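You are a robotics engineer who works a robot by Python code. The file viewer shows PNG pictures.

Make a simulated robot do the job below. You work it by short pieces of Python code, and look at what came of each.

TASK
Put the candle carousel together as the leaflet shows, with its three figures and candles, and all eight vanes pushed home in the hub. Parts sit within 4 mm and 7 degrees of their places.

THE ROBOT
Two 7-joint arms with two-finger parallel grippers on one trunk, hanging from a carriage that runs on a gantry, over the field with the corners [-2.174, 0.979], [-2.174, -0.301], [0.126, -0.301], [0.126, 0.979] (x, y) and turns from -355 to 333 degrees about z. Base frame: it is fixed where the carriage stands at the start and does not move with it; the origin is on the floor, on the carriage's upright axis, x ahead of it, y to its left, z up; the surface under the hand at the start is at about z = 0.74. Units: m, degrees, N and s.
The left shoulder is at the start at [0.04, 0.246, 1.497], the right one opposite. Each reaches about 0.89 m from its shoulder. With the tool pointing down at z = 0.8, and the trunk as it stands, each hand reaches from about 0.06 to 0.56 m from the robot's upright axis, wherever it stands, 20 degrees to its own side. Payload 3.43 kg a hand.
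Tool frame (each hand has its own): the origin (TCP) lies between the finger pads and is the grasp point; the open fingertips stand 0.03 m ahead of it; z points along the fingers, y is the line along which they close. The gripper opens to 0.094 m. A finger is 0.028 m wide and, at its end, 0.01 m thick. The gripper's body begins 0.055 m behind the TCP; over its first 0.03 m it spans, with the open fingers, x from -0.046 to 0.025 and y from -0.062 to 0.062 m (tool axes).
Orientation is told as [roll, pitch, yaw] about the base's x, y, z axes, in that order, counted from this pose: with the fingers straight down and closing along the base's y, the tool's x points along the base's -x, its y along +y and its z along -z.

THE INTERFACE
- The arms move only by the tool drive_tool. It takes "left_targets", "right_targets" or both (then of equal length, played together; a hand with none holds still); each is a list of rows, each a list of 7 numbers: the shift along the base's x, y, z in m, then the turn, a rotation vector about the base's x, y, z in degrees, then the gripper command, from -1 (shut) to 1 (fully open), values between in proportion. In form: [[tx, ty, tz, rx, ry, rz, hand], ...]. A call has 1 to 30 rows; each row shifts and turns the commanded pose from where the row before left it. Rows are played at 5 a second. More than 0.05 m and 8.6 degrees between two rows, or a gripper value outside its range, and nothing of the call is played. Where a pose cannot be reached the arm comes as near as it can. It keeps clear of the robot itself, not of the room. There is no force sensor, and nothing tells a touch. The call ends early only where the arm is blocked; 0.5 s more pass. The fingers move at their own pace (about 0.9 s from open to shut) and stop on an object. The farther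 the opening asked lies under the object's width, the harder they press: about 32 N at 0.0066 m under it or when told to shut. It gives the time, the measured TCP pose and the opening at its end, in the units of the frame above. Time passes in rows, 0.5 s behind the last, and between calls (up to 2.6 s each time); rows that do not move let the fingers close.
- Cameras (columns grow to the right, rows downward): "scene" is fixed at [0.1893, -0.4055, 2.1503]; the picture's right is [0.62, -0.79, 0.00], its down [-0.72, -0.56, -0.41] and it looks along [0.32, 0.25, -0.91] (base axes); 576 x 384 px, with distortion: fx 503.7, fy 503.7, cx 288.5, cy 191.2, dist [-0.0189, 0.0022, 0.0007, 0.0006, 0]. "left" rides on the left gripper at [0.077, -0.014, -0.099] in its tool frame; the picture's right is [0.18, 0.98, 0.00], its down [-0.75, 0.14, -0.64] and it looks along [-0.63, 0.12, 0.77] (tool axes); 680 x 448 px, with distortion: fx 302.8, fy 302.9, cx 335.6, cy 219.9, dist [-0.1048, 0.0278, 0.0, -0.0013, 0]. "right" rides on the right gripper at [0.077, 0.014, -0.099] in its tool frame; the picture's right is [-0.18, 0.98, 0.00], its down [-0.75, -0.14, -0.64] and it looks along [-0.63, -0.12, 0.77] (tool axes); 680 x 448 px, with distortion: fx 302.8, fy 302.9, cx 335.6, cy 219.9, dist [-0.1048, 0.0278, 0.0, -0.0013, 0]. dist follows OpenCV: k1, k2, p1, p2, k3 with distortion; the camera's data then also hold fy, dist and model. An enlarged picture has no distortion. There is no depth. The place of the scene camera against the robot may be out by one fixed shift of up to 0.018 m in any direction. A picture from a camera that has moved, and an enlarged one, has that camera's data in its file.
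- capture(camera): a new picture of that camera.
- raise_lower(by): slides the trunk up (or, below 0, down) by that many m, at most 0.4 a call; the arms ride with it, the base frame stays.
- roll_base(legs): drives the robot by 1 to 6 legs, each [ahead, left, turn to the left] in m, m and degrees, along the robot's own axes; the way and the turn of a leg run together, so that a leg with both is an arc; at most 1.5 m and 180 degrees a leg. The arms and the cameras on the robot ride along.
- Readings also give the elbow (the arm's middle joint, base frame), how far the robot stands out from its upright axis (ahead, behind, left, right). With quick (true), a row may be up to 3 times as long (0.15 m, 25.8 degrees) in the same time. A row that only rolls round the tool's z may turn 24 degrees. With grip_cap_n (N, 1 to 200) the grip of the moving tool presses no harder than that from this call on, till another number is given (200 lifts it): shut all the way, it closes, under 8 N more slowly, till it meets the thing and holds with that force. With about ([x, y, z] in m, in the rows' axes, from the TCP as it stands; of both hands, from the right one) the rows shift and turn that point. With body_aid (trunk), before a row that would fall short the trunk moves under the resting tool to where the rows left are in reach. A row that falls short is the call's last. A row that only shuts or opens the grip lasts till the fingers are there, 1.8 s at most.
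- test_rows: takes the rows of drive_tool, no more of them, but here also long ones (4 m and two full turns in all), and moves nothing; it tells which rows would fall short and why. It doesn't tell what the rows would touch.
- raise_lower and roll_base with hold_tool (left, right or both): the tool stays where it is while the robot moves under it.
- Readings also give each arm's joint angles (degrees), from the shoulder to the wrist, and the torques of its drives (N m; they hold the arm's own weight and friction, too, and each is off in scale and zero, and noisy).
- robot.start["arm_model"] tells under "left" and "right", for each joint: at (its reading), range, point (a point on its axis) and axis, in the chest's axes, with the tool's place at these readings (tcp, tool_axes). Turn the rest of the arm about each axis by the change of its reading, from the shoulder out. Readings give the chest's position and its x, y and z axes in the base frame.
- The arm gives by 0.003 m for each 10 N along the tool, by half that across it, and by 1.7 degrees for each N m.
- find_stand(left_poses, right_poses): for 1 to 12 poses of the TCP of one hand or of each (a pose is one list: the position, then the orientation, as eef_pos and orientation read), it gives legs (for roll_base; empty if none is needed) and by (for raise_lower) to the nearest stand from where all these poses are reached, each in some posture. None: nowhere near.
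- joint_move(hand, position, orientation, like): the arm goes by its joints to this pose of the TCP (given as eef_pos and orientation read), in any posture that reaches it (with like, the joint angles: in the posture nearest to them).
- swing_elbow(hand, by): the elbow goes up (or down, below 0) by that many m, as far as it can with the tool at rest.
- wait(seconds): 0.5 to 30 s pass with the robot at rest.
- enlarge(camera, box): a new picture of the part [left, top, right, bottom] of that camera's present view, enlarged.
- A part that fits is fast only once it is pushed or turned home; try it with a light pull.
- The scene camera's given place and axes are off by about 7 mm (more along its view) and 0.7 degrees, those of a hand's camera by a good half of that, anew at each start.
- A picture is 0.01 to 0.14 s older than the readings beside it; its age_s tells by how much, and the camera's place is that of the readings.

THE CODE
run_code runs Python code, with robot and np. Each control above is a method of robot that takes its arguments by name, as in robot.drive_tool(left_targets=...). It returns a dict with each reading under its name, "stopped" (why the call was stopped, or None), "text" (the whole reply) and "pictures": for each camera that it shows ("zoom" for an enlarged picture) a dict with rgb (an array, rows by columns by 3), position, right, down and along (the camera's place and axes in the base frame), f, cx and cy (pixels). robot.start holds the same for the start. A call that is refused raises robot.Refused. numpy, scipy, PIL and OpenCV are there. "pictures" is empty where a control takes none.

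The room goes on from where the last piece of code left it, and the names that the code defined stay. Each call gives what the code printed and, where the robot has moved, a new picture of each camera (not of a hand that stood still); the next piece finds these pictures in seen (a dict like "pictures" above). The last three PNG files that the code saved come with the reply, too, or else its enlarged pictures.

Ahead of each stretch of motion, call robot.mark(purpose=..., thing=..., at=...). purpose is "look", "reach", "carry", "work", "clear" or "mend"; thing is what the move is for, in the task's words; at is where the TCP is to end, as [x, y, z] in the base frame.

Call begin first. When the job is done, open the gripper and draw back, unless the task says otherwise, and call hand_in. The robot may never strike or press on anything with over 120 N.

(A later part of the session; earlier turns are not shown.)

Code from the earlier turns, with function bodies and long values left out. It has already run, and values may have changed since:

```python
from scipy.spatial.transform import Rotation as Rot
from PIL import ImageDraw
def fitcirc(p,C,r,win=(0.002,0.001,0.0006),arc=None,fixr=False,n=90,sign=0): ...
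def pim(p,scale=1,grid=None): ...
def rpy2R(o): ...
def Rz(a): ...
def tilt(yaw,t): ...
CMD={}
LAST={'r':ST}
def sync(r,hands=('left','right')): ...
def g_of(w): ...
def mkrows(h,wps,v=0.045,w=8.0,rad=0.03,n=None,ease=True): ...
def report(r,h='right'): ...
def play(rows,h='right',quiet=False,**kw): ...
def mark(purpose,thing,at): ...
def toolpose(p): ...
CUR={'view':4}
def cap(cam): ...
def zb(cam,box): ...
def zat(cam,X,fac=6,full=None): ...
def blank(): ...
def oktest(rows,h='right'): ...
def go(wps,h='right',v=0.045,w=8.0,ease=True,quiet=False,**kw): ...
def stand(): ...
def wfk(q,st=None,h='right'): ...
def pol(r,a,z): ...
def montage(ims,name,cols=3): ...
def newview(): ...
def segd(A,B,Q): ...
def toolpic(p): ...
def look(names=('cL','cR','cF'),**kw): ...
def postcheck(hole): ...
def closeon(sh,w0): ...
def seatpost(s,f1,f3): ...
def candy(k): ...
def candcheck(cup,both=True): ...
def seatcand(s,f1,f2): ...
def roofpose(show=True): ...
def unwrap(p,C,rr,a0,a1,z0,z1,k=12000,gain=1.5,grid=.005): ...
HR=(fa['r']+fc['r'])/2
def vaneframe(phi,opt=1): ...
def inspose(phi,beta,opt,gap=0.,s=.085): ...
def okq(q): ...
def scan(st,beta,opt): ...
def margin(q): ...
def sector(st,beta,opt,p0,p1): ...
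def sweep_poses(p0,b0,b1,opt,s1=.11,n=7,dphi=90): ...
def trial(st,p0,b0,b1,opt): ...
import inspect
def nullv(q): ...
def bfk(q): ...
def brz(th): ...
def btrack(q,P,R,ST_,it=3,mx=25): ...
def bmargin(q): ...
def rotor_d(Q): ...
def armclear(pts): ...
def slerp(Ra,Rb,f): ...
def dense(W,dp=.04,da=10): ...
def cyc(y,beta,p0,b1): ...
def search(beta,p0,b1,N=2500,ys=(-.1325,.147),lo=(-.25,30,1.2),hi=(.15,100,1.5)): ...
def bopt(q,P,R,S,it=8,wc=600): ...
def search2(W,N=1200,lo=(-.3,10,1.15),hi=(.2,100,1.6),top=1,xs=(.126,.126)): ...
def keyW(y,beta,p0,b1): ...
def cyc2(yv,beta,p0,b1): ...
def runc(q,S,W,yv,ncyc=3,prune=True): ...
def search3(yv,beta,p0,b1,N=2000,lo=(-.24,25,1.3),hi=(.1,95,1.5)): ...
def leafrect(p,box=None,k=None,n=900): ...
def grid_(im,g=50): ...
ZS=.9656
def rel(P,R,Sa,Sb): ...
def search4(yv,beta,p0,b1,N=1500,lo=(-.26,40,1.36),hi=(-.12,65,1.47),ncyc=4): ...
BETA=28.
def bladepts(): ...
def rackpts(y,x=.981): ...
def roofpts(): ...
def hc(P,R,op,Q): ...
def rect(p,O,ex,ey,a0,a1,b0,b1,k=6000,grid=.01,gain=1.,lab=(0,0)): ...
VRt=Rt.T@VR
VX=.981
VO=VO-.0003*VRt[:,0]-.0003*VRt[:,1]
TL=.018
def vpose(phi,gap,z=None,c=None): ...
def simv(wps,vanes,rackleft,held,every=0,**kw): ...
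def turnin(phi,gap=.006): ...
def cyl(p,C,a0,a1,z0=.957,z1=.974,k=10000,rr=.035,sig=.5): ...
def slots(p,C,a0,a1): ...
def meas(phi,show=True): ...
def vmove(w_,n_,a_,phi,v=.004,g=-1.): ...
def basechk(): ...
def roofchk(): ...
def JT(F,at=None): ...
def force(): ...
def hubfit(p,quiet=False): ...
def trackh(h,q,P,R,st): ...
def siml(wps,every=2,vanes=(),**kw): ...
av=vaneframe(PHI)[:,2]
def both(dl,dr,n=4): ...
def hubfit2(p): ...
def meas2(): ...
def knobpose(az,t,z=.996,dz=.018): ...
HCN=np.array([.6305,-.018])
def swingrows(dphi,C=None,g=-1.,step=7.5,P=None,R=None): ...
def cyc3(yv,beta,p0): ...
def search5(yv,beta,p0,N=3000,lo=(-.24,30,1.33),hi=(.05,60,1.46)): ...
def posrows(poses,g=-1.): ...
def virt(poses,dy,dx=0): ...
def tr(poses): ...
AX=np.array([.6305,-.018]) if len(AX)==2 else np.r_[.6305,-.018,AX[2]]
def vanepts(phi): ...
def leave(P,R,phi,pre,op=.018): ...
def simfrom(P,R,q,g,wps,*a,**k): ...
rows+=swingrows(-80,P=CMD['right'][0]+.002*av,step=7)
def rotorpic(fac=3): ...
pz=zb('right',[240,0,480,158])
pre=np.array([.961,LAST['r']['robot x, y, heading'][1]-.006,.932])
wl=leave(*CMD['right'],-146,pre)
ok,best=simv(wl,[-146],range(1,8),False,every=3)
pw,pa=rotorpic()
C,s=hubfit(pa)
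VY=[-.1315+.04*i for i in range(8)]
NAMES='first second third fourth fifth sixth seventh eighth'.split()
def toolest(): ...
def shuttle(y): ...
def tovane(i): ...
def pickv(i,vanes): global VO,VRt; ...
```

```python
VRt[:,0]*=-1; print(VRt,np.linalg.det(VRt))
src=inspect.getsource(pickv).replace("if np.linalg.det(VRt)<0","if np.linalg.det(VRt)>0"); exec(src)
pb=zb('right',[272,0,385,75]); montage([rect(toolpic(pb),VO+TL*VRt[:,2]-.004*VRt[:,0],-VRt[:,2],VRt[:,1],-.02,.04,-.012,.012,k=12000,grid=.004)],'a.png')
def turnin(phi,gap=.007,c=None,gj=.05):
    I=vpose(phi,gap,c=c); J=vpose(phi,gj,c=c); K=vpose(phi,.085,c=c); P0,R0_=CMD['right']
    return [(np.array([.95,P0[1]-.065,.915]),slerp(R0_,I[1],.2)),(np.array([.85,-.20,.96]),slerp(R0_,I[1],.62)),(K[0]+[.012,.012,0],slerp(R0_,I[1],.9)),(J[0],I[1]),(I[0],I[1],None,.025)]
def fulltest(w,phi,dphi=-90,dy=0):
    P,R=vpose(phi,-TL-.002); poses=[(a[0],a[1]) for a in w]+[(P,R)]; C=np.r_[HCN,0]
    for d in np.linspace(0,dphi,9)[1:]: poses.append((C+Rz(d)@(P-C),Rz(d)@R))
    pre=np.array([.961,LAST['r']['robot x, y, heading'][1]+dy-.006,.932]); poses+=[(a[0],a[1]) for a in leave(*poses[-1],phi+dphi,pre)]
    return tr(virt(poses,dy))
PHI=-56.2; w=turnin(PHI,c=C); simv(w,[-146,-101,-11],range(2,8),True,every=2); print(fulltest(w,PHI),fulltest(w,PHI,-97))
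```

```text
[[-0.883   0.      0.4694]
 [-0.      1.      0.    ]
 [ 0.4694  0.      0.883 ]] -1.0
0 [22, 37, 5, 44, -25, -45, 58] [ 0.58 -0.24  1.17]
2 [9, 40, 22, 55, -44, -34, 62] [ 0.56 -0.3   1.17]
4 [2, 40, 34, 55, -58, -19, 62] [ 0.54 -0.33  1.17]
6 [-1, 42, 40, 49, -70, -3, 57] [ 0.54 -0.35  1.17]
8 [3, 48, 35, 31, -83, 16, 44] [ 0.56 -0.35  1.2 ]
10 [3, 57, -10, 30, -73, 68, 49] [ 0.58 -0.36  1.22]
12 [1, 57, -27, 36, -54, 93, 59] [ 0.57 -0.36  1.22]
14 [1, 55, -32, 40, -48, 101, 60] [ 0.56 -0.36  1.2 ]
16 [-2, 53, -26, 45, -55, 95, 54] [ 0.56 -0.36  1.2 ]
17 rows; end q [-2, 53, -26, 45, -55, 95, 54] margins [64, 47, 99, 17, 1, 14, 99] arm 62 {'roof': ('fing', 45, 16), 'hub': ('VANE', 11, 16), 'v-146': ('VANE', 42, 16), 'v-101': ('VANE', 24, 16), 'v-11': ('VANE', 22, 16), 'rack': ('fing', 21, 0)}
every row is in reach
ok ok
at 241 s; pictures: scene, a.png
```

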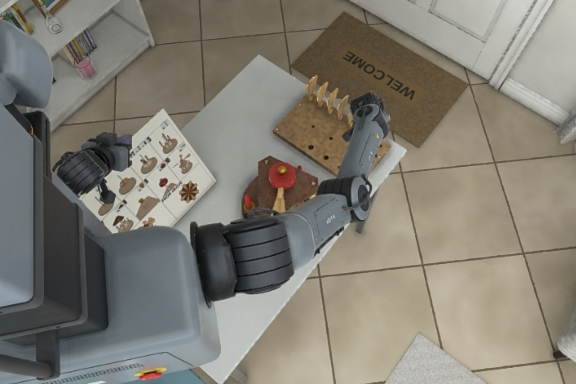

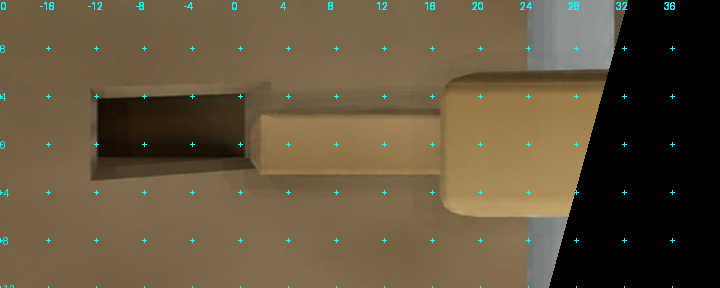

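```python
mark('carry','second vane',w[-1][0]); go(w)
def meas(phi):
    newview(); fs_=cap('scene'); SL=pol(.03,phi,ZS)
    pa=zat('scene',SL,6,fs_); pb=zb('right',[272,0,385,75]); C,s=hubfit(pa)
    V=vaneframe(phi); O=np.array([C[0],C[1],ZS])-.035*V[:,2]
    im1=rect(pa,O+.0025*V[:,1],-V[:,2],V[:,0],-.012,.058,-.010,.010,k=14000,grid=.002)
    im3=rect(toolpic(pb),VO+TL*VRt[:,2]-.004*VRt[:,0],-VRt[:,2],VRt[:,1],-.022,.028,-.008,.008,k=19600,grid=.002,gain=1.3)
    montage([im1,im3,unwrap(pa,C,.035,-200,-70,.953,.977,k=12000)],'a.png',1)
    CUR['pa'],CUR['pb'],CUR['C'],CUR['slots']=pa,pb,C,s
    return pa,pb
pa,pb=meas(PHI)
```

```text
t245.2 right [ 0.712  -0.135   0.9661] [105.1, -26.3, 2.6] open 0.0064 | meas-cmd mm [0.4 2.  0.1] deg [-0.1 -0.1  0.3] | q [-2, 53, -25, 46, -53, 94, 56] elb [ 0.56 -0.36  1.2 ] chest z 1.4117 
hub top [ 0.6317 -0.0178] bottom [ 0.6313 -0.0179] slots [(-190.37, 0.96542, 35), (-101.72, 0.96523, 38)]
at 245 s; pictures: scene, right, a.png
```

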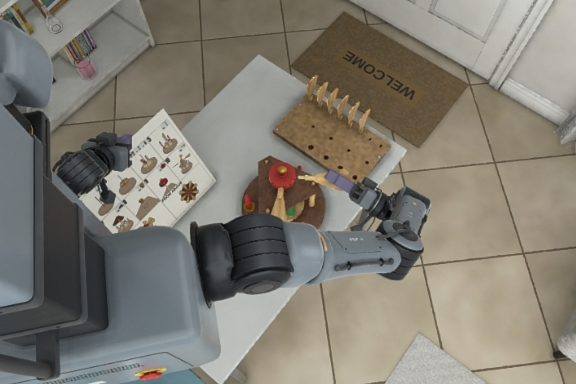

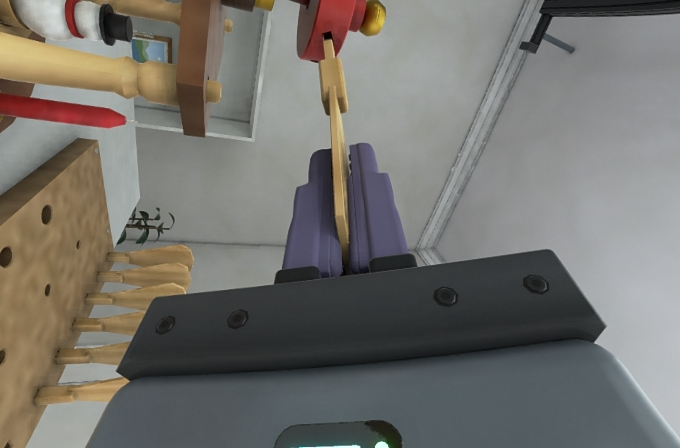

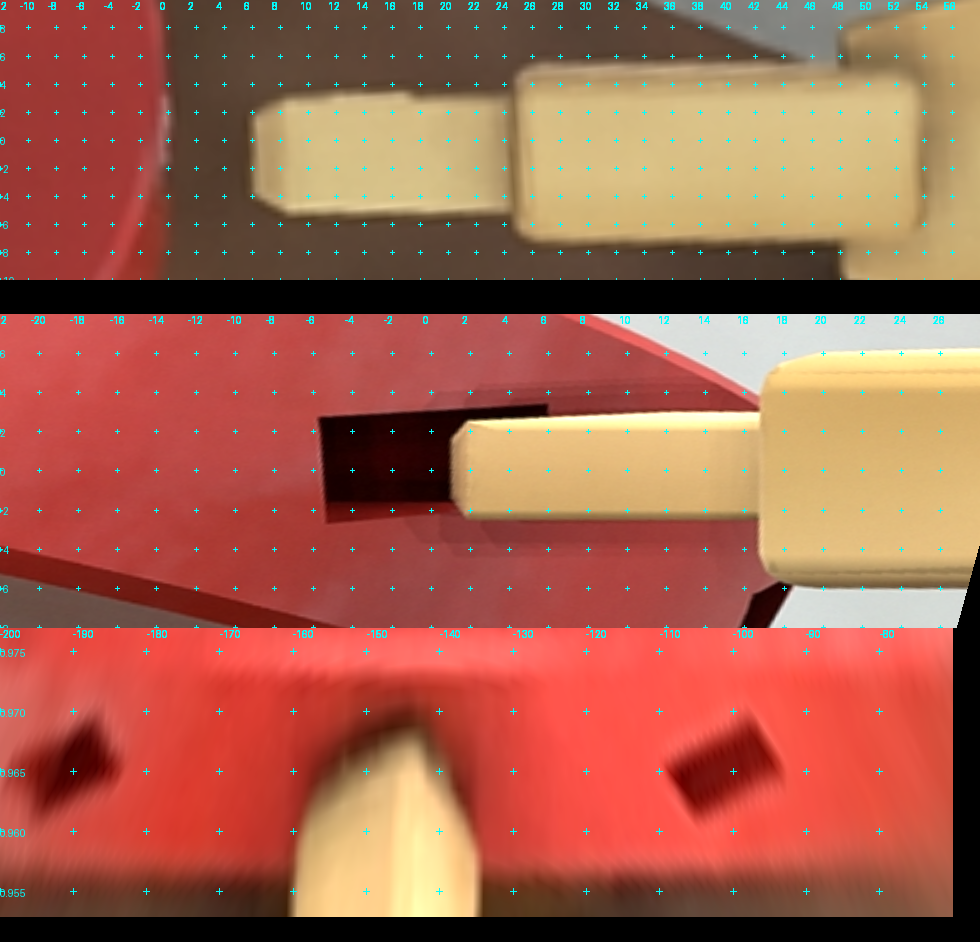

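```python
def hubxy():
    fs_=cap('scene'); p=zat('scene',pol(0,0,.966),6,fs_); f=fitcirc(p,(AX[0],AX[1],.975),HR,win=(.006,.003,.001,.0006),arc=(-10,110),fixr=True); f=fitcirc(p,f['C'],HR,win=(.001,.0006),arc=(-40,120),fixr=True); return f['C'][:2]
def insert(i,phi,w_,n_,gap,dphi,over=2.):
    V=vaneframe(phi); P0=CMD['right'][0]; D=lambda w,n,a:P0+V@np.array([w,n,a])*1e-3; h0=hubxy(); tot=gap+18.5+over
    mark('work',NAMES[i]+' vane',D(w_,n_,tot))
    go([(D(w_,n_,max(gap-3,1)),None,None,.004),(D(w_,n_,gap+5),None,None,.005)],quiet=True)
    h1=hubxy(); print('hub moved mm',((h1-h0)*1e3).round(1))
    if np.linalg.norm(h1-h0)>.0015: print('NOT IN?'); meas(phi); return False
    rows=mkrows('right',[(D(w_,n_,tot),None,None,.007)])
    if dphi:
        rows+=swingrows(dphi,P=D(w_,n_,tot),step=7.5); ok,t=oktest(rows); assert ok,t
        k=len(rows)-len(swingrows(dphi,step=7.5)); play(rows[:k],quiet=True); h2=hubxy(); print('hub at home mm',((h2-h0)@V[:2,2]*1e3).round(1))
        mark('work','rotor (turn by the %s vane)'%NAMES[i],CMD['right'][0]+np.sum(rows[k:],0)[:3]); play(rows[k:])
    else: play(rows); h2=hubxy(); print('hub at home mm',((h2-h0)@V[:2,2]*1e3).round(1))
    mark('clear',NAMES[i]+' vane',CMD['right'][0]); play([[0,0,0,0,0,0,g_of(.036)]]*3,quiet=True)
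    newview(); pw,pa=rotorpic(); CUR['C'],CUR['slots']=hubfit(pa); pz=zb('right',[240,0,480,158]); montage([pim(pw,1.1),pim(pa,1.1),pim(pz,.9)],'a.png',3); return True
insert(1,PHI,1.2,-.2,6.1,-90)
```

```text
hub moved mm [-0.8  0.8]
hub at home mm 2.9
t252.2 right [ 0.5361 -0.0841  0.9655] [105.3, -26.2, -87.5] open 0.0064 | meas-cmd mm [ 1.9  1.2 -0.9] deg [ 0.  -0.1  0.3] | q [-36, -6, -13, 94, 61, 42, 83] elb [ 0.19 -0.32  1.12] chest z 1.4126 
hub top [ 0.6307 -0.0175] bottom [ 0.6304 -0.0175] slots [(-189.95, 0.96452, 36), (-100.69, 0.96635, 42)]
at 253 s; pictures: scene, right, a.png
```

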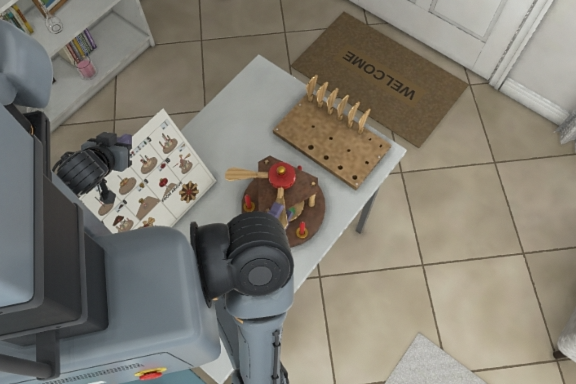

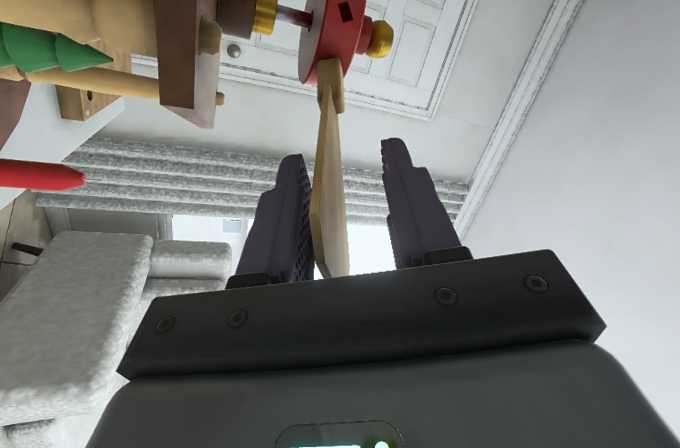

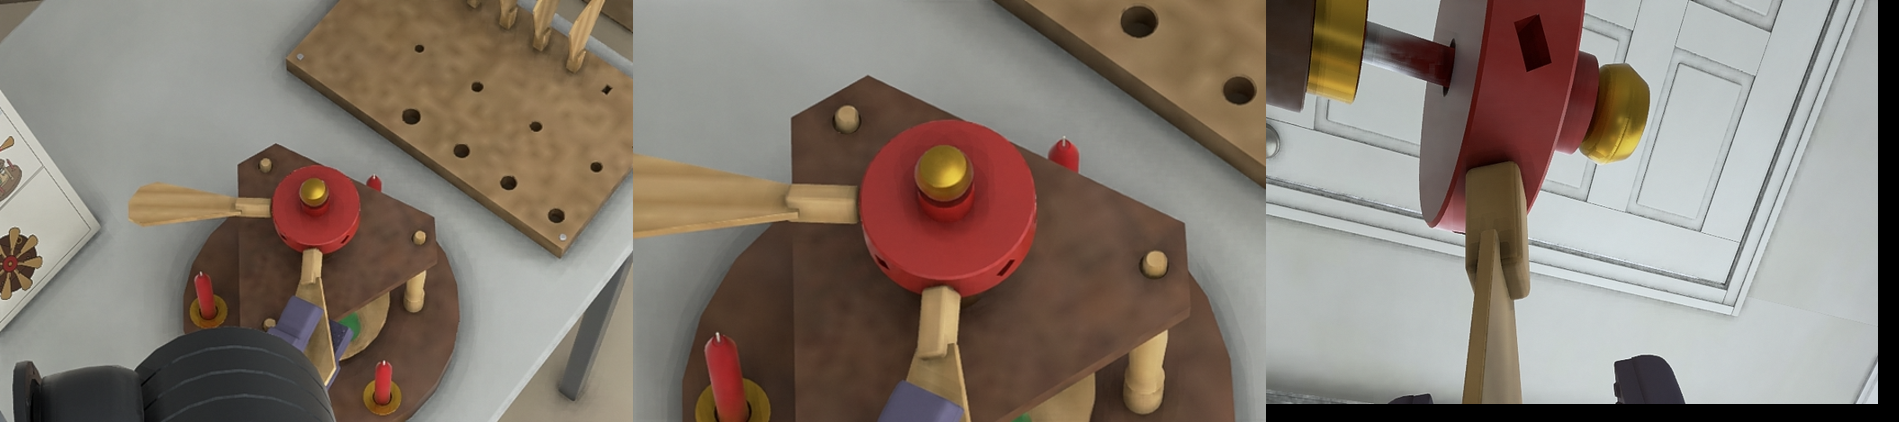

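```python
def goleave(i,phi,vanes,off=-.006):
    pre=np.array([.961,LAST['r']['robot x, y, heading'][1]+off,.932]); wl=leave(*CMD['right'],phi,pre)
    ok,best=simv(wl,vanes,range(i,8),False); assert ok and min(v[1] for v in best.values())>=8
    mark('reach',NAMES[i]+' vane',(VX,VY[i],.847)); go(wl)
def vanecheck(phis,name='b.png'):
    pw,pa=rotorpic(); C,s=hubfit(pa); ims=[]
    for ph in phis:
        V=vaneframe(ph); O=np.array([C[0],C[1],ZS-.001])-.035*V[:,2]; im=rect(pa,O,-V[:,2],V[:,0],-.008,.036,-.014,.014,k=10000,grid=.004); ImageDraw.Draw(im).text((30,260),str(ph),fill=(255,255,0)); ims.append(im)
    montage(ims,name,4); montage([pim(pw,1.3),pim(pa,1.3)],'c.png',2); return C,s
goleave(2,-146,[-146,124]); C,s=vanecheck([-145.5,124.5])
tovane(2); pickv(2,[-146,124])
```

```text
17 rows; end q [22, 48, -11, 57, -41, -47, 89] margins [9, 4, 99, 9, 22, 60, 60] arm 91 {'roof': ('fing', 36, 0), 'hub': ('tip', 54, 0), 'v-146': ('fing', 11, 0), 'rack': ('tip', 32, 16)}
every row is in reach
t257.4 right [ 0.9615 -0.0905  0.9308] [-0.2, -27.8, 0.3] open 0.0187 | meas-cmd mm [ 0.5  1.3 -1.2] deg [-0.2  0.2  0.2] | q [21, 46, -8, 57, -40, -48, 86] elb [ 0.6  -0.28  1.2 ] chest z 1.4123 
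hub top [ 0.6307 -0.0175] bottom [ 0.6304 -0.0175] slots [(-189.48, 0.96467, 33), (-100.78, 0.96629, 41)]
arm over rotor mm 87
t258.7 right [ 0.9629 -0.0512  0.9313] [-0.1, -27.9, 0.2] open 0.0187 | meas-cmd mm [0.  0.2 0.2] deg [ 0.1  0.  -0. ] | q [21, 46, -8, 57, -40, -48, 86] elb [ 0.6  -0.24  1.2 ] chest z 1.4118 
stand [0.1248, -0.0452, 50.6]
5 rows; end q [34, 38, -19, 26, -23, -33, 69] margins [87, 48, 99, 18, 46, 67, 87] arm 35 {'rack': ('tip', 8, 1)}
every row is in reach
t261.3 right [ 0.981  -0.0509  0.8466] [0.2, -28.2, 0.0] open 0.0066 | meas-cmd mm [-0.   0.6 -0.4] deg [ 0.2 -0.2  0.1] | q [34, 38, -18, 26, -23, -33, 68] elb [ 0.61 -0.16  1.2 ] chest z 1.4118 
VO [ 0.0397 -0.0002  0.0748] [-0.8817 -0.      0.4717] [0.4717 0.     0.8817]
t262.5 right [ 0.9818 -0.052   0.878 ] [0.2, -28.2, 0.0] open 0.0066 | meas-cmd mm [ 0.8 -0.5  1. ] deg [ 0.2 -0.2  0.1] | q [29, 41, -15, 39, -29, -40, 74] elb [ 0.6 -0.2  1.2] chest z 1.4118
at 262 s; pictures: scene, right, left, b.png, c.png, a.png
```

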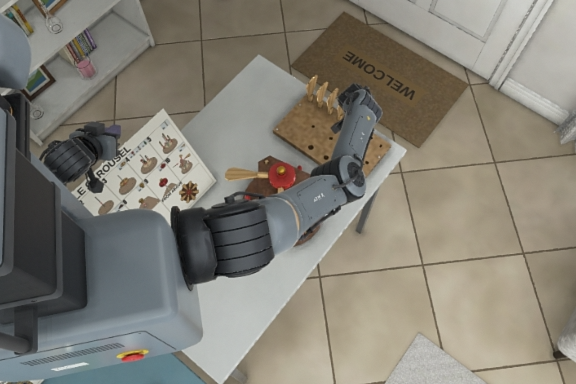

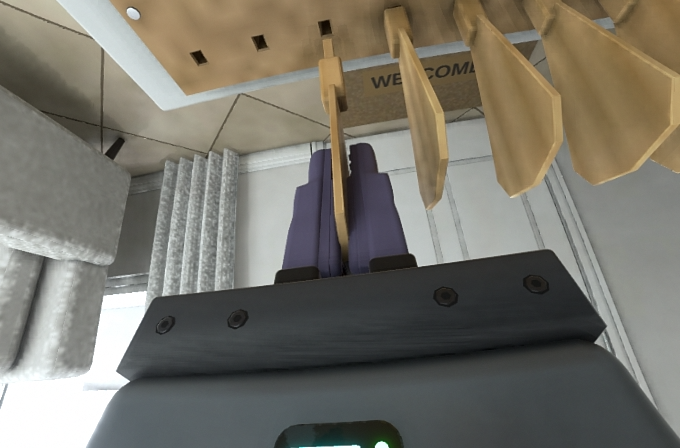

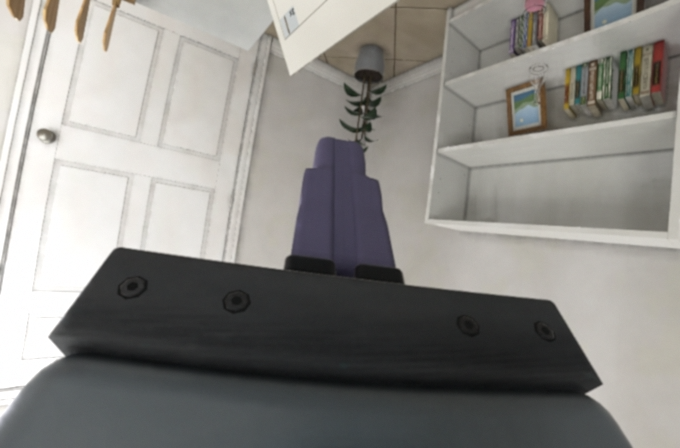

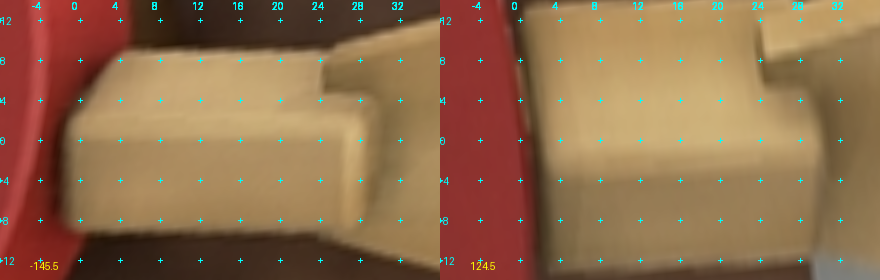

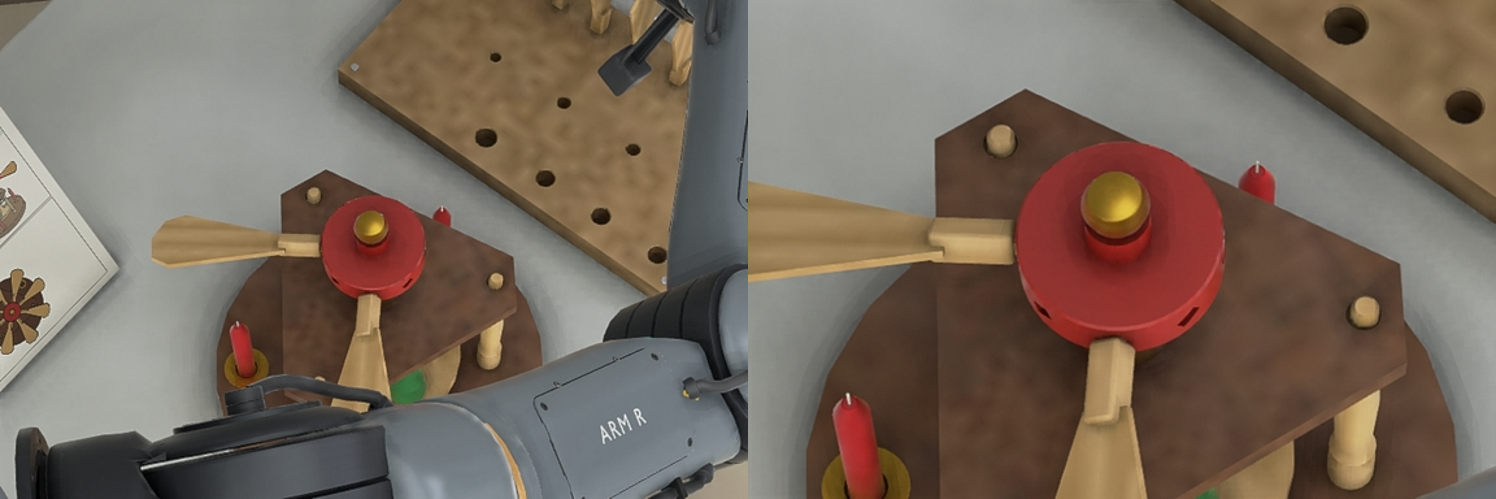

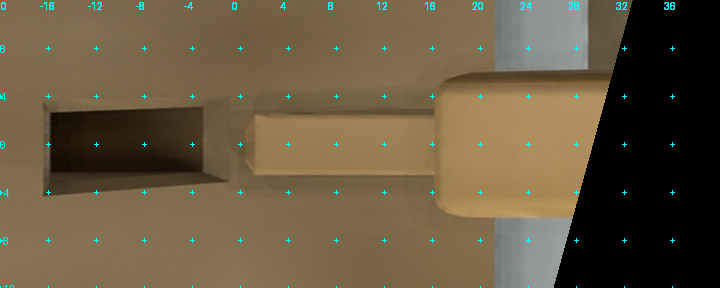

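```python
PHI=-55.3; C=np.array([.6306,-.0175]); w=turnin(PHI,c=C); simv(w,[-145,125],range(3,8),True,every=3); print(fulltest(w,PHI),fulltest(w,PHI,-97)); blank()
```

```text
0 [25, 43, -12, 43, -32, -38, 76] [ 0.6  -0.21  1.2 ]
3 [0, 53, 8, 58, -44, -10, 83] [ 0.57 -0.32  1.21]
6 [-14, 54, 19, 56, -52, 22, 76] [ 0.54 -0.36  1.22]
9 [-10, 60, 0, 39, -57, 63, 65] [ 0.57 -0.36  1.24]
12 [-5, 59, -25, 36, -38, 97, 72] [ 0.56 -0.34  1.22]
15 [-8, 55, -25, 45, -38, 100, 68] [ 0.55 -0.34  1.21]
17 rows; end q [-9, 55, -23, 47, -40, 98, 67] margins [51, 53, 99, 28, 26, 11, 89] arm 59 {'roof': ('fing', 45, 16), 'hub': ('VANE', 10, 16), 'v-145': ('VANE', 41, 16), 'v125': ('VANE', 59, 16), 'rack': ('fing', 21, 0)}
every row is in reach
ok ok
at 262 s; pictures: scene, z.png
```

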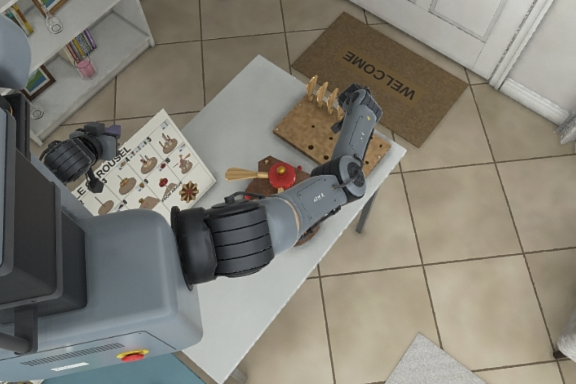

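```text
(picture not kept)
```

```python
mark('carry','third vane',w[-1][0]); go(w); pa,pb=meas(PHI)
```

```text
t266.3 right [ 0.7133 -0.1364  0.9666] [105.3, -26.0, 3.0] open 0.0066 | meas-cmd mm [0.6 0.3 1. ] deg [0.  0.2 0. ] | q [-10, 55, -22, 47, -39, 98, 68] elb [ 0.55 -0.35  1.21] chest z 1.4119 
hub top [ 0.6308 -0.0177] bottom [ 0.6305 -0.0175] slots [(-189.42, 0.96468, 32), (-100.91, 0.96654, 40)]
at 266 s; pictures: scene, right, a.png
```

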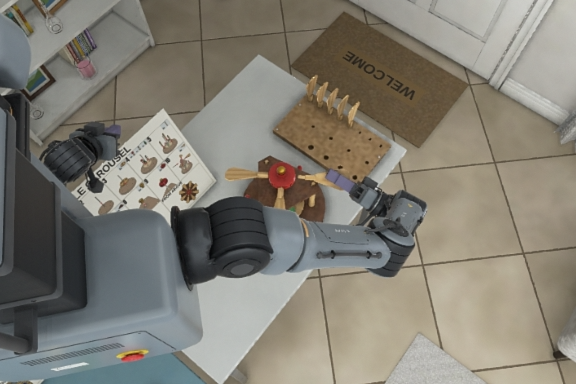

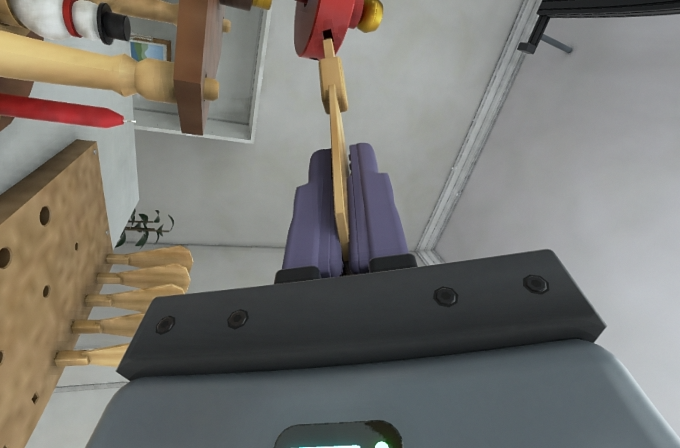

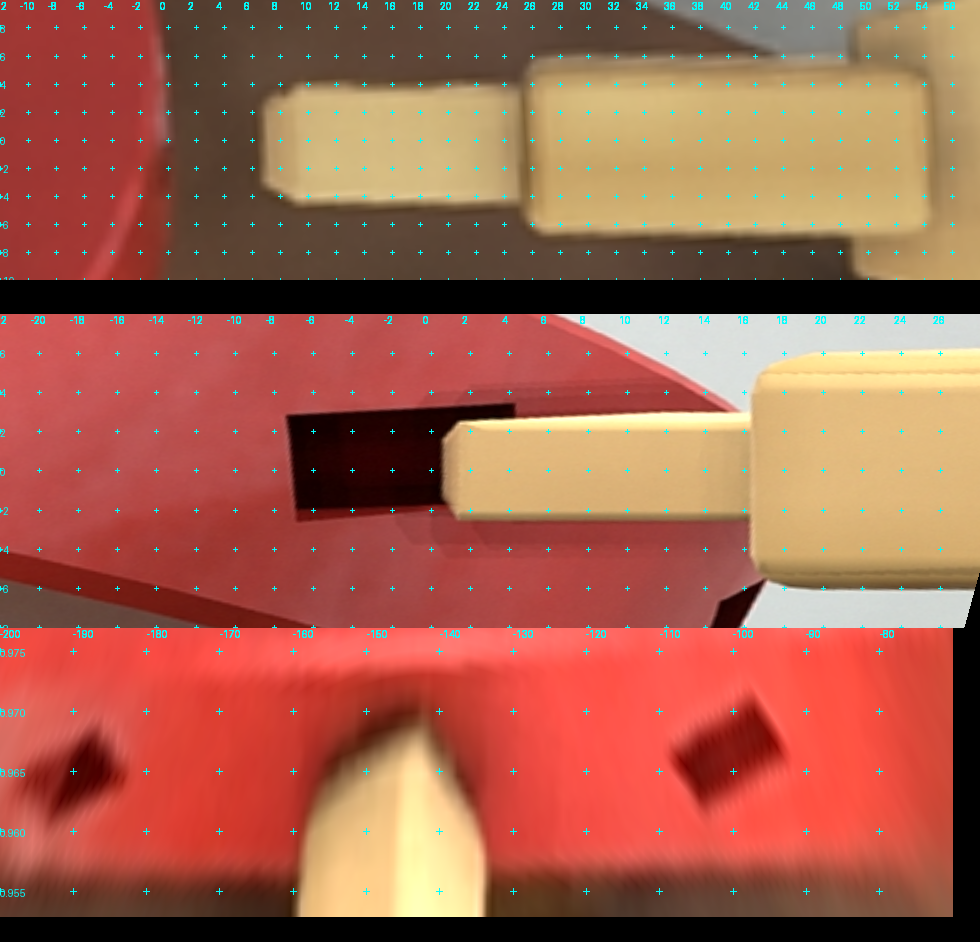

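```python
insert(2,PHI,.9,0,6.8,-90)
```

```text
hub moved mm [-0.6  1.3]
hub at home mm 2.0
t273.0 right [ 0.5347 -0.0845  0.9662] [105.1, -26.1, -87.1] open 0.0066 | meas-cmd mm [-0.   0.8  0.1] deg [ 0.1  0.1 -0.2] | q [-42, -6, -9, 96, 58, 44, 86] elb [ 0.18 -0.3   1.14] chest z 1.4123 
hub top [ 0.6301 -0.0169] bottom [ 0.6299 -0.0167] slots [(-188.78, 0.96504, 35), (-99.83, 0.96743, 44)]
at 274 s; pictures: scene, right, a.png
```

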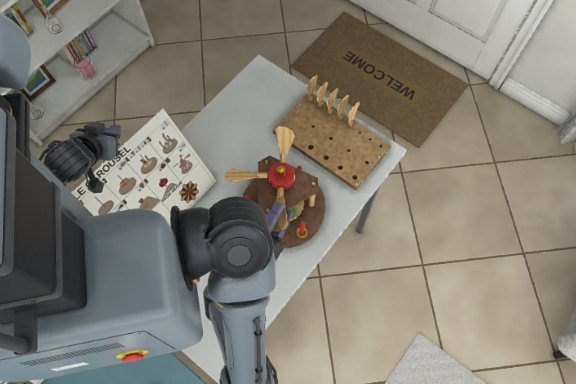

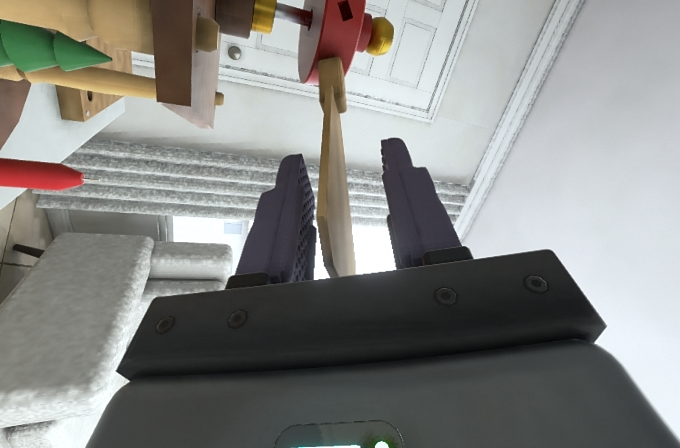

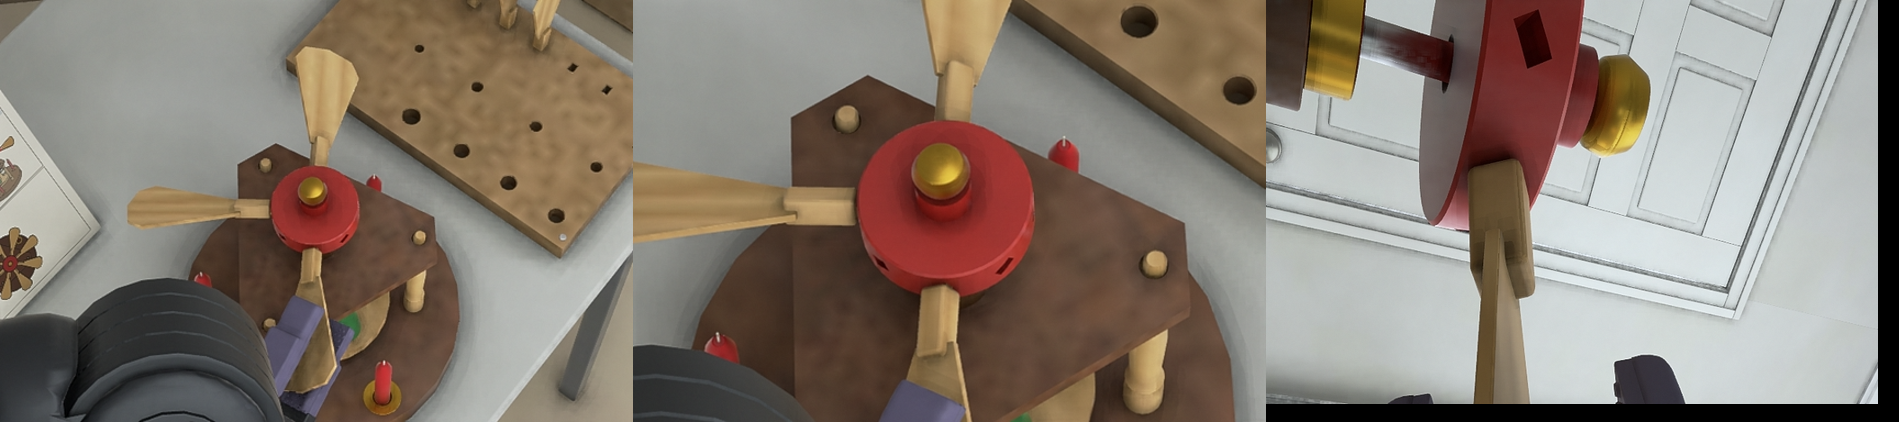

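```python
VN=[-144.5,125.5,35.5]
goleave(3,-145,VN); C,s=vanecheck(VN)
tovane(3); pickv(3,VN)
```

```text
17 rows; end q [23, 50, -16, 57, -42, -45, 94] margins [4, 5, 99, 8, 26, 62, 53] arm 89 {'roof': ('fing', 35, 0), 'hub': ('cam', 36, 11), 'v-144': ('fing', 10, 0), 'rack': ('tip', 31, 16)}
every row is in reach
t278.0 right [ 0.9629 -0.0521  0.9332] [-0.3, -28.2, 0.1] open 0.0187 | meas-cmd mm [ 1.9 -1.1  1.2] deg [-0.3 -0.2 -0. ] | q [21, 47, -9, 58, -40, -48, 87] elb [ 0.6  -0.24  1.2 ] chest z 1.412 
hub top [ 0.6299 -0.0168] bottom [ 0.6299 -0.0167] slots [(-188.28, 0.96536, 32), (-99.79, 0.96729, 44)]
arm over rotor mm 86
t279.4 right [ 0.9616 -0.0121  0.9321] [-0.2, -28.3, 0.0] open 0.0187 | meas-cmd mm [-0.  -0.1 -0.6] deg [ 0.  -0.  -0.1] | q [21, 47, -9, 58, -40, -48, 88] elb [ 0.6 -0.2  1.2] chest z 1.4122 
stand [0.1241, -0.0079, 50.1]
5 rows; end q [35, 38, -20, 26, -24, -33, 70] margins [87, 48, 99, 18, 45, 68, 86] arm 31 {'v35': ('cam', 59, 2), 'rack': ('tip', 8, 1)}
every row is in reach
t282.1 right [ 0.9804 -0.0117  0.8471] [0.1, -28.0, 0.1] open 0.0066 | meas-cmd mm [-0.6 -0.2  0.1] deg [0.1 0.  0.1] | q [34, 38, -19, 26, -24, -33, 70] elb [ 0.61 -0.12  1.2 ] chest z 1.4122 
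VO [ 0.0398 -0.0002  0.0759] [-0.8829 -0.      0.4695] [0.4695 0.     0.8829]
t283.2 right [ 0.9823 -0.0137  0.8768] [-0.2, -28.0, 0.1] open 0.0066 | meas-cmd mm [ 1.3 -2.2 -0.2] deg [-0.2 -0.   0. ] | q [30, 42, -16, 38, -29, -40, 75] elb [ 0.61 -0.15  1.2 ] chest z 1.4122
at 283 s; pictures: scene, right, left, b.png, c.png, a.png
```

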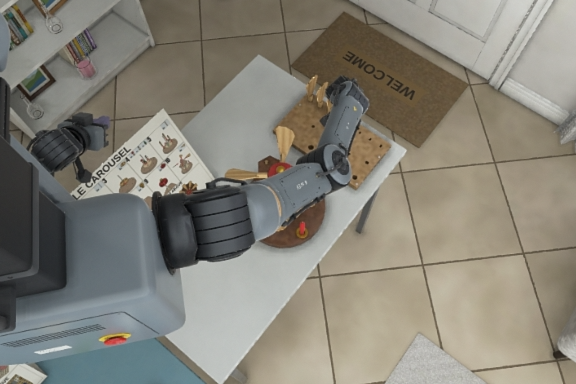

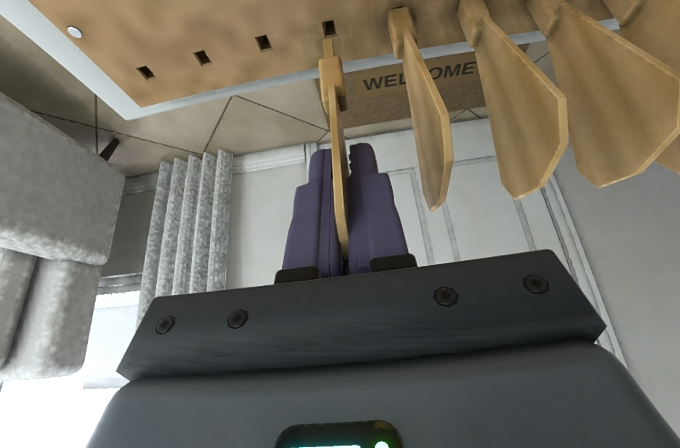

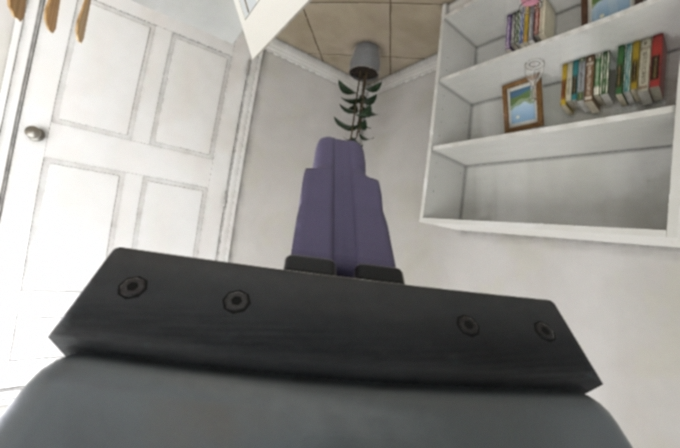

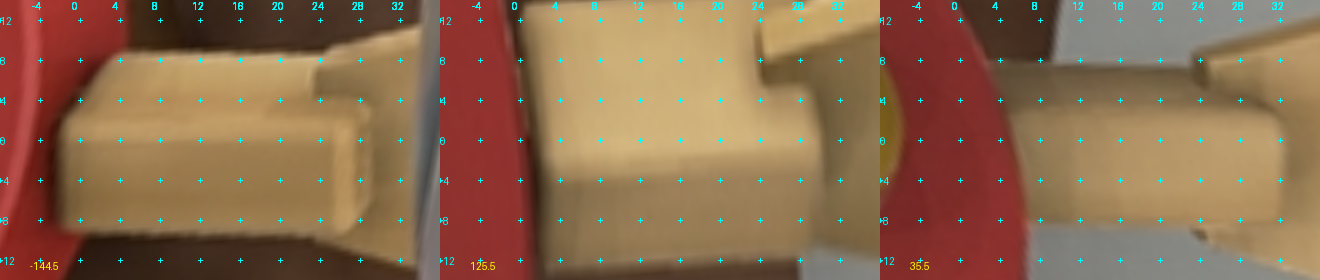

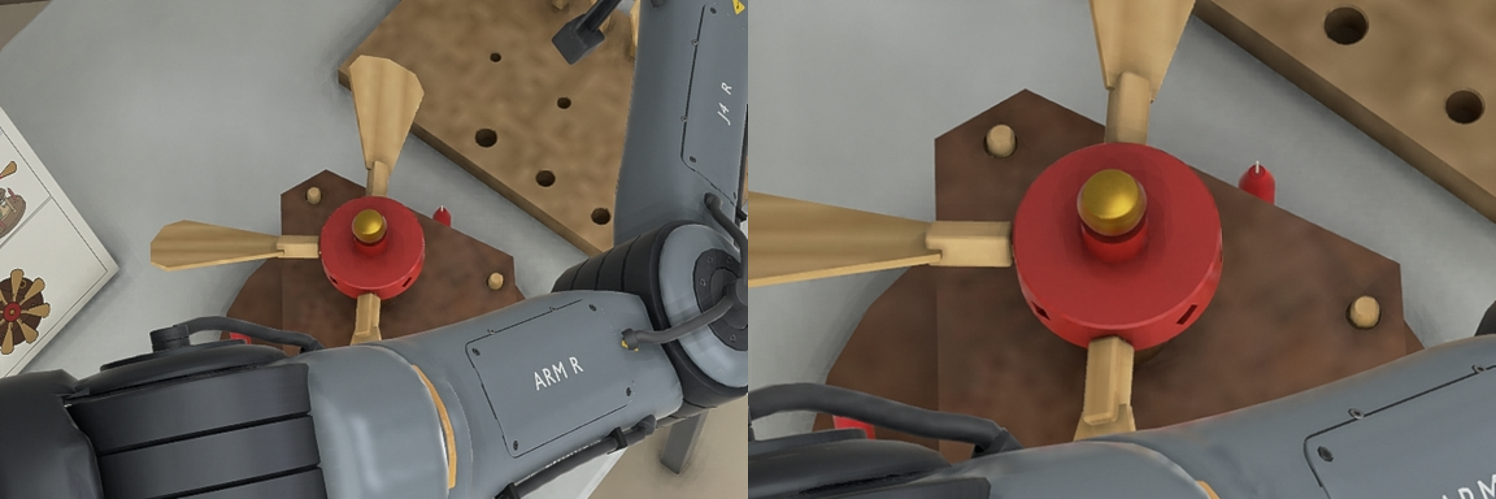

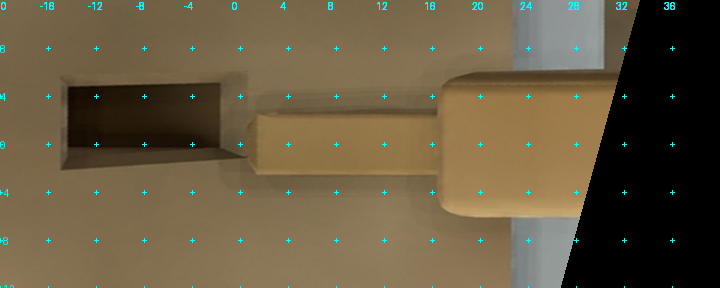

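```python
def carryin(i,phi,C,vanes,dphi,ys=-.07,dz=0.):
    global ZS
    mark('carry',NAMES[i]+' vane',vpose(phi,.007,c=C)[0])
    if LAST['r']['robot x, y, heading'][1]-ys>.03:
        pts=wfk(np.array(LAST['r']['right_joint angles']))[2]; ac=min(armclear((pts+[0,d,0])[None])[0] for d in np.linspace(0,ys-stand()[1],12)); print('arm over rotor mm',round(ac*1e3)); assert ac>.015
        shuttle(ys)
    w=turnin(phi,c=C); w=w[:3]+[(a[0]+[0,0,dz],)+tuple(a[1:]) for a in w[3:]]
    ok,best=simv(w,vanes,range(i+1,8),True); t=fulltest(w,phi,dphi or -1); print(t)
    assert ok and t=='ok' and min(v[1] for k,v in best.items() if k!='hub')>=12
    go(w); meas(phi)
PHI=-54.5; carryin(3,PHI,np.array([.63,-.0168]),VN,-49,dz=.0015)
```

```text
arm over rotor mm 51
t284.5 right [ 0.9819 -0.077   0.8772] [-0.1, -28.0, 0.0] open 0.0066 | meas-cmd mm [ 0.4 -1.2  0.1] deg [ 0.   0.1 -0.1] | q [30, 42, -16, 38, -29, -39, 75] elb [ 0.61 -0.22  1.2 ] chest z 1.4123 
stand [0.1244, -0.0638, 50.1]
17 rows; end q [-6, 54, -24, 48, -42, 95, 66] margins [52, 54, 99, 30, 27, 14, 88] arm 65 {'roof': ('VANE', 46, 12), 'hub': ('VANE', 9, 16), 'v-144': ('VANE', 40, 16), 'v125': ('VANE', 58, 16), 'v35': ('VANE', 40, 16)}
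every row is in reach
ok
t288.3 right [ 0.714  -0.1346  0.9673] [104.9, -26.3, 4.1] open 0.0066 | meas-cmd mm [-0.2  1.1  0.3] deg [-0.2 -0.1  0. ] | q [-6, 55, -24, 48, -43, 95, 65] elb [ 0.55 -0.36  1.21] chest z 1.4123 
hub top [ 0.6301 -0.017 ] bottom [ 0.63   -0.0167] slots [(-188.64, 0.96515, 35), (-99.78, 0.96759, 43)]
at 288 s; pictures: scene, right, left, a.png
```

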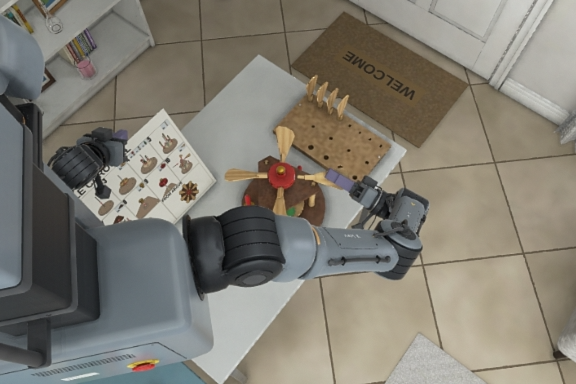

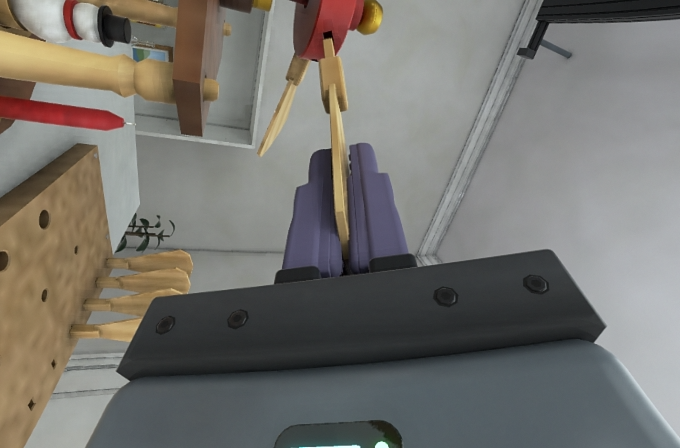

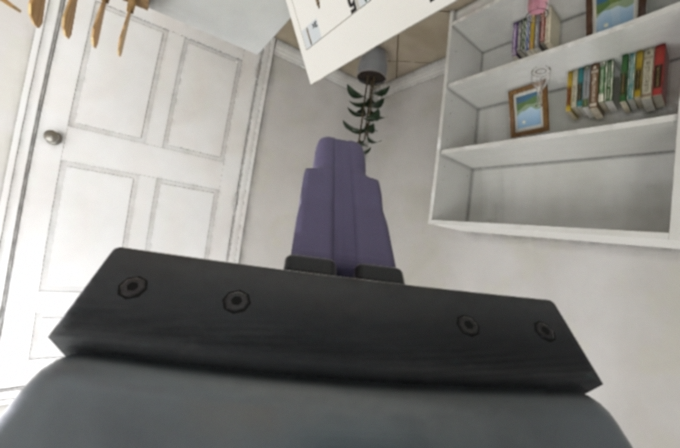

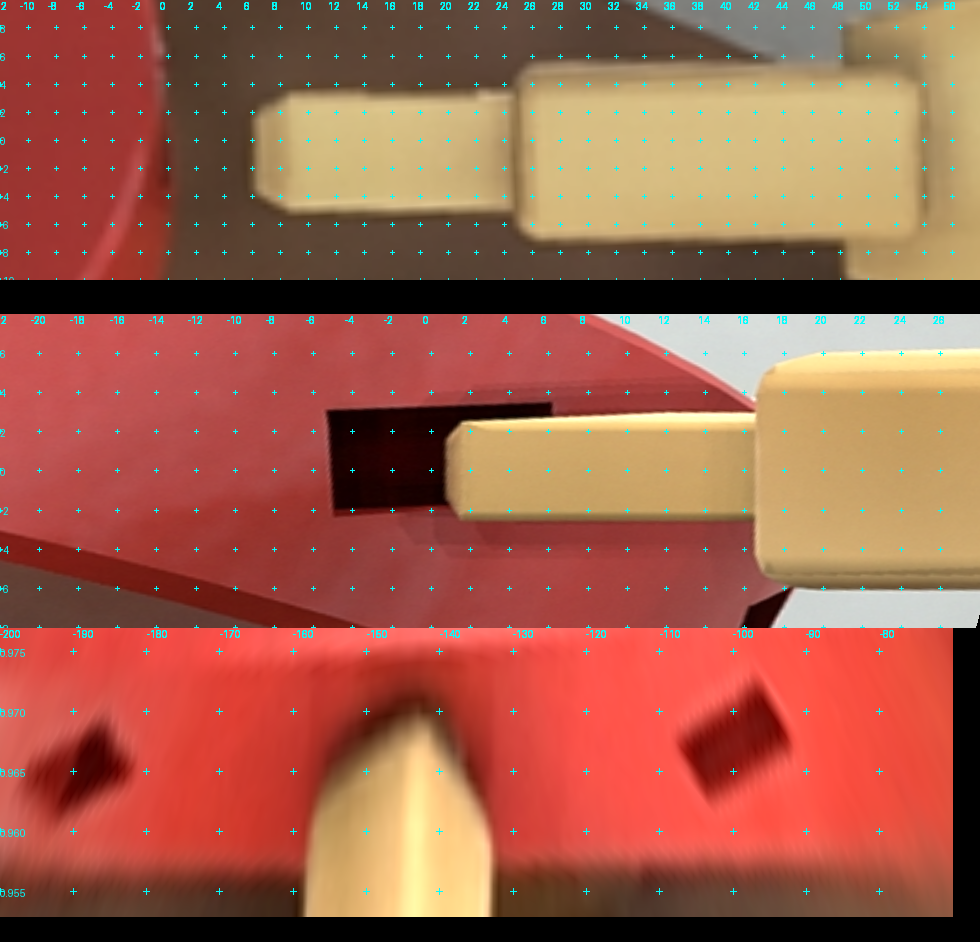

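```python
def insert(i,phi,w_,n_,gap,dphi,over=2.,drop=0.):
    V=vaneframe(phi); P0=CMD['right'][0]; D=lambda w,n,a:P0+V@np.array([w,n,a])*1e-3; h0=hubxy(); tot=gap+18.5+over; PH=D(w_,n_,tot)-[0,0,drop*1e-3]
    mark('work',NAMES[i]+' vane',PH)
    go([(D(w_,n_,max(gap-3,1)),None,None,.004),(D(w_,n_,gap+5)-[0,0,drop*2.5e-4],None,None,.005)],quiet=True)
    h1=hubxy(); print('hub moved mm',((h1-h0)*1e3).round(1))
    if np.linalg.norm(h1-h0)>.0022: print('NOT IN?'); meas(phi); return False
    go([(PH,None,None,.007)],quiet=True); h2=hubxy(); print('hub at home mm',((h2-h0)@V[:2,2]*1e3).round(1))
    if dphi:
        rows=swingrows(dphi,step=7.5); ok,t=oktest(rows); assert ok,t
        mark('work','rotor (turn by the %s vane)'%NAMES[i],CMD['right'][0]+np.sum(rows,0)[:3]); play(rows)
    mark('clear',NAMES[i]+' vane',CMD['right'][0]); play([[0,0,0,0,0,0,g_of(.036)]]*3,quiet=True)
    newview(); pw,pa=rotorpic(); CUR['C'],CUR['slots']=hubfit(pa); pz=zb('right',[240,0,480,158]); montage([pim(pw,1.1),pim(pa,1.1),pim(pz,.9)],'a.png',3); return True
insert(3,PHI,1.8,.1,6.2,-49,drop=1.4)
```

```text
hub moved mm [0.3 0.7]
hub at home mm 1.7
t293.3 right [ 0.6034 -0.1321  0.9661] [104.8, -26.3, -44.8] open 0.0066 | meas-cmd mm [-0.8  0.7 -0.5] deg [-0.3  0.2  0.1] | q [-36, -5, 41, 92, -47, 48, 56] elb [ 0.22 -0.33  1.13] chest z 1.4123 
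hub top [ 0.6307 -0.0173] bottom [ 0.6307 -0.0173] slots [(-195.67, 0.9695, 53), (-148.7, 0.96609, 45)]
at 295 s; pictures: scene, right, a.png
```

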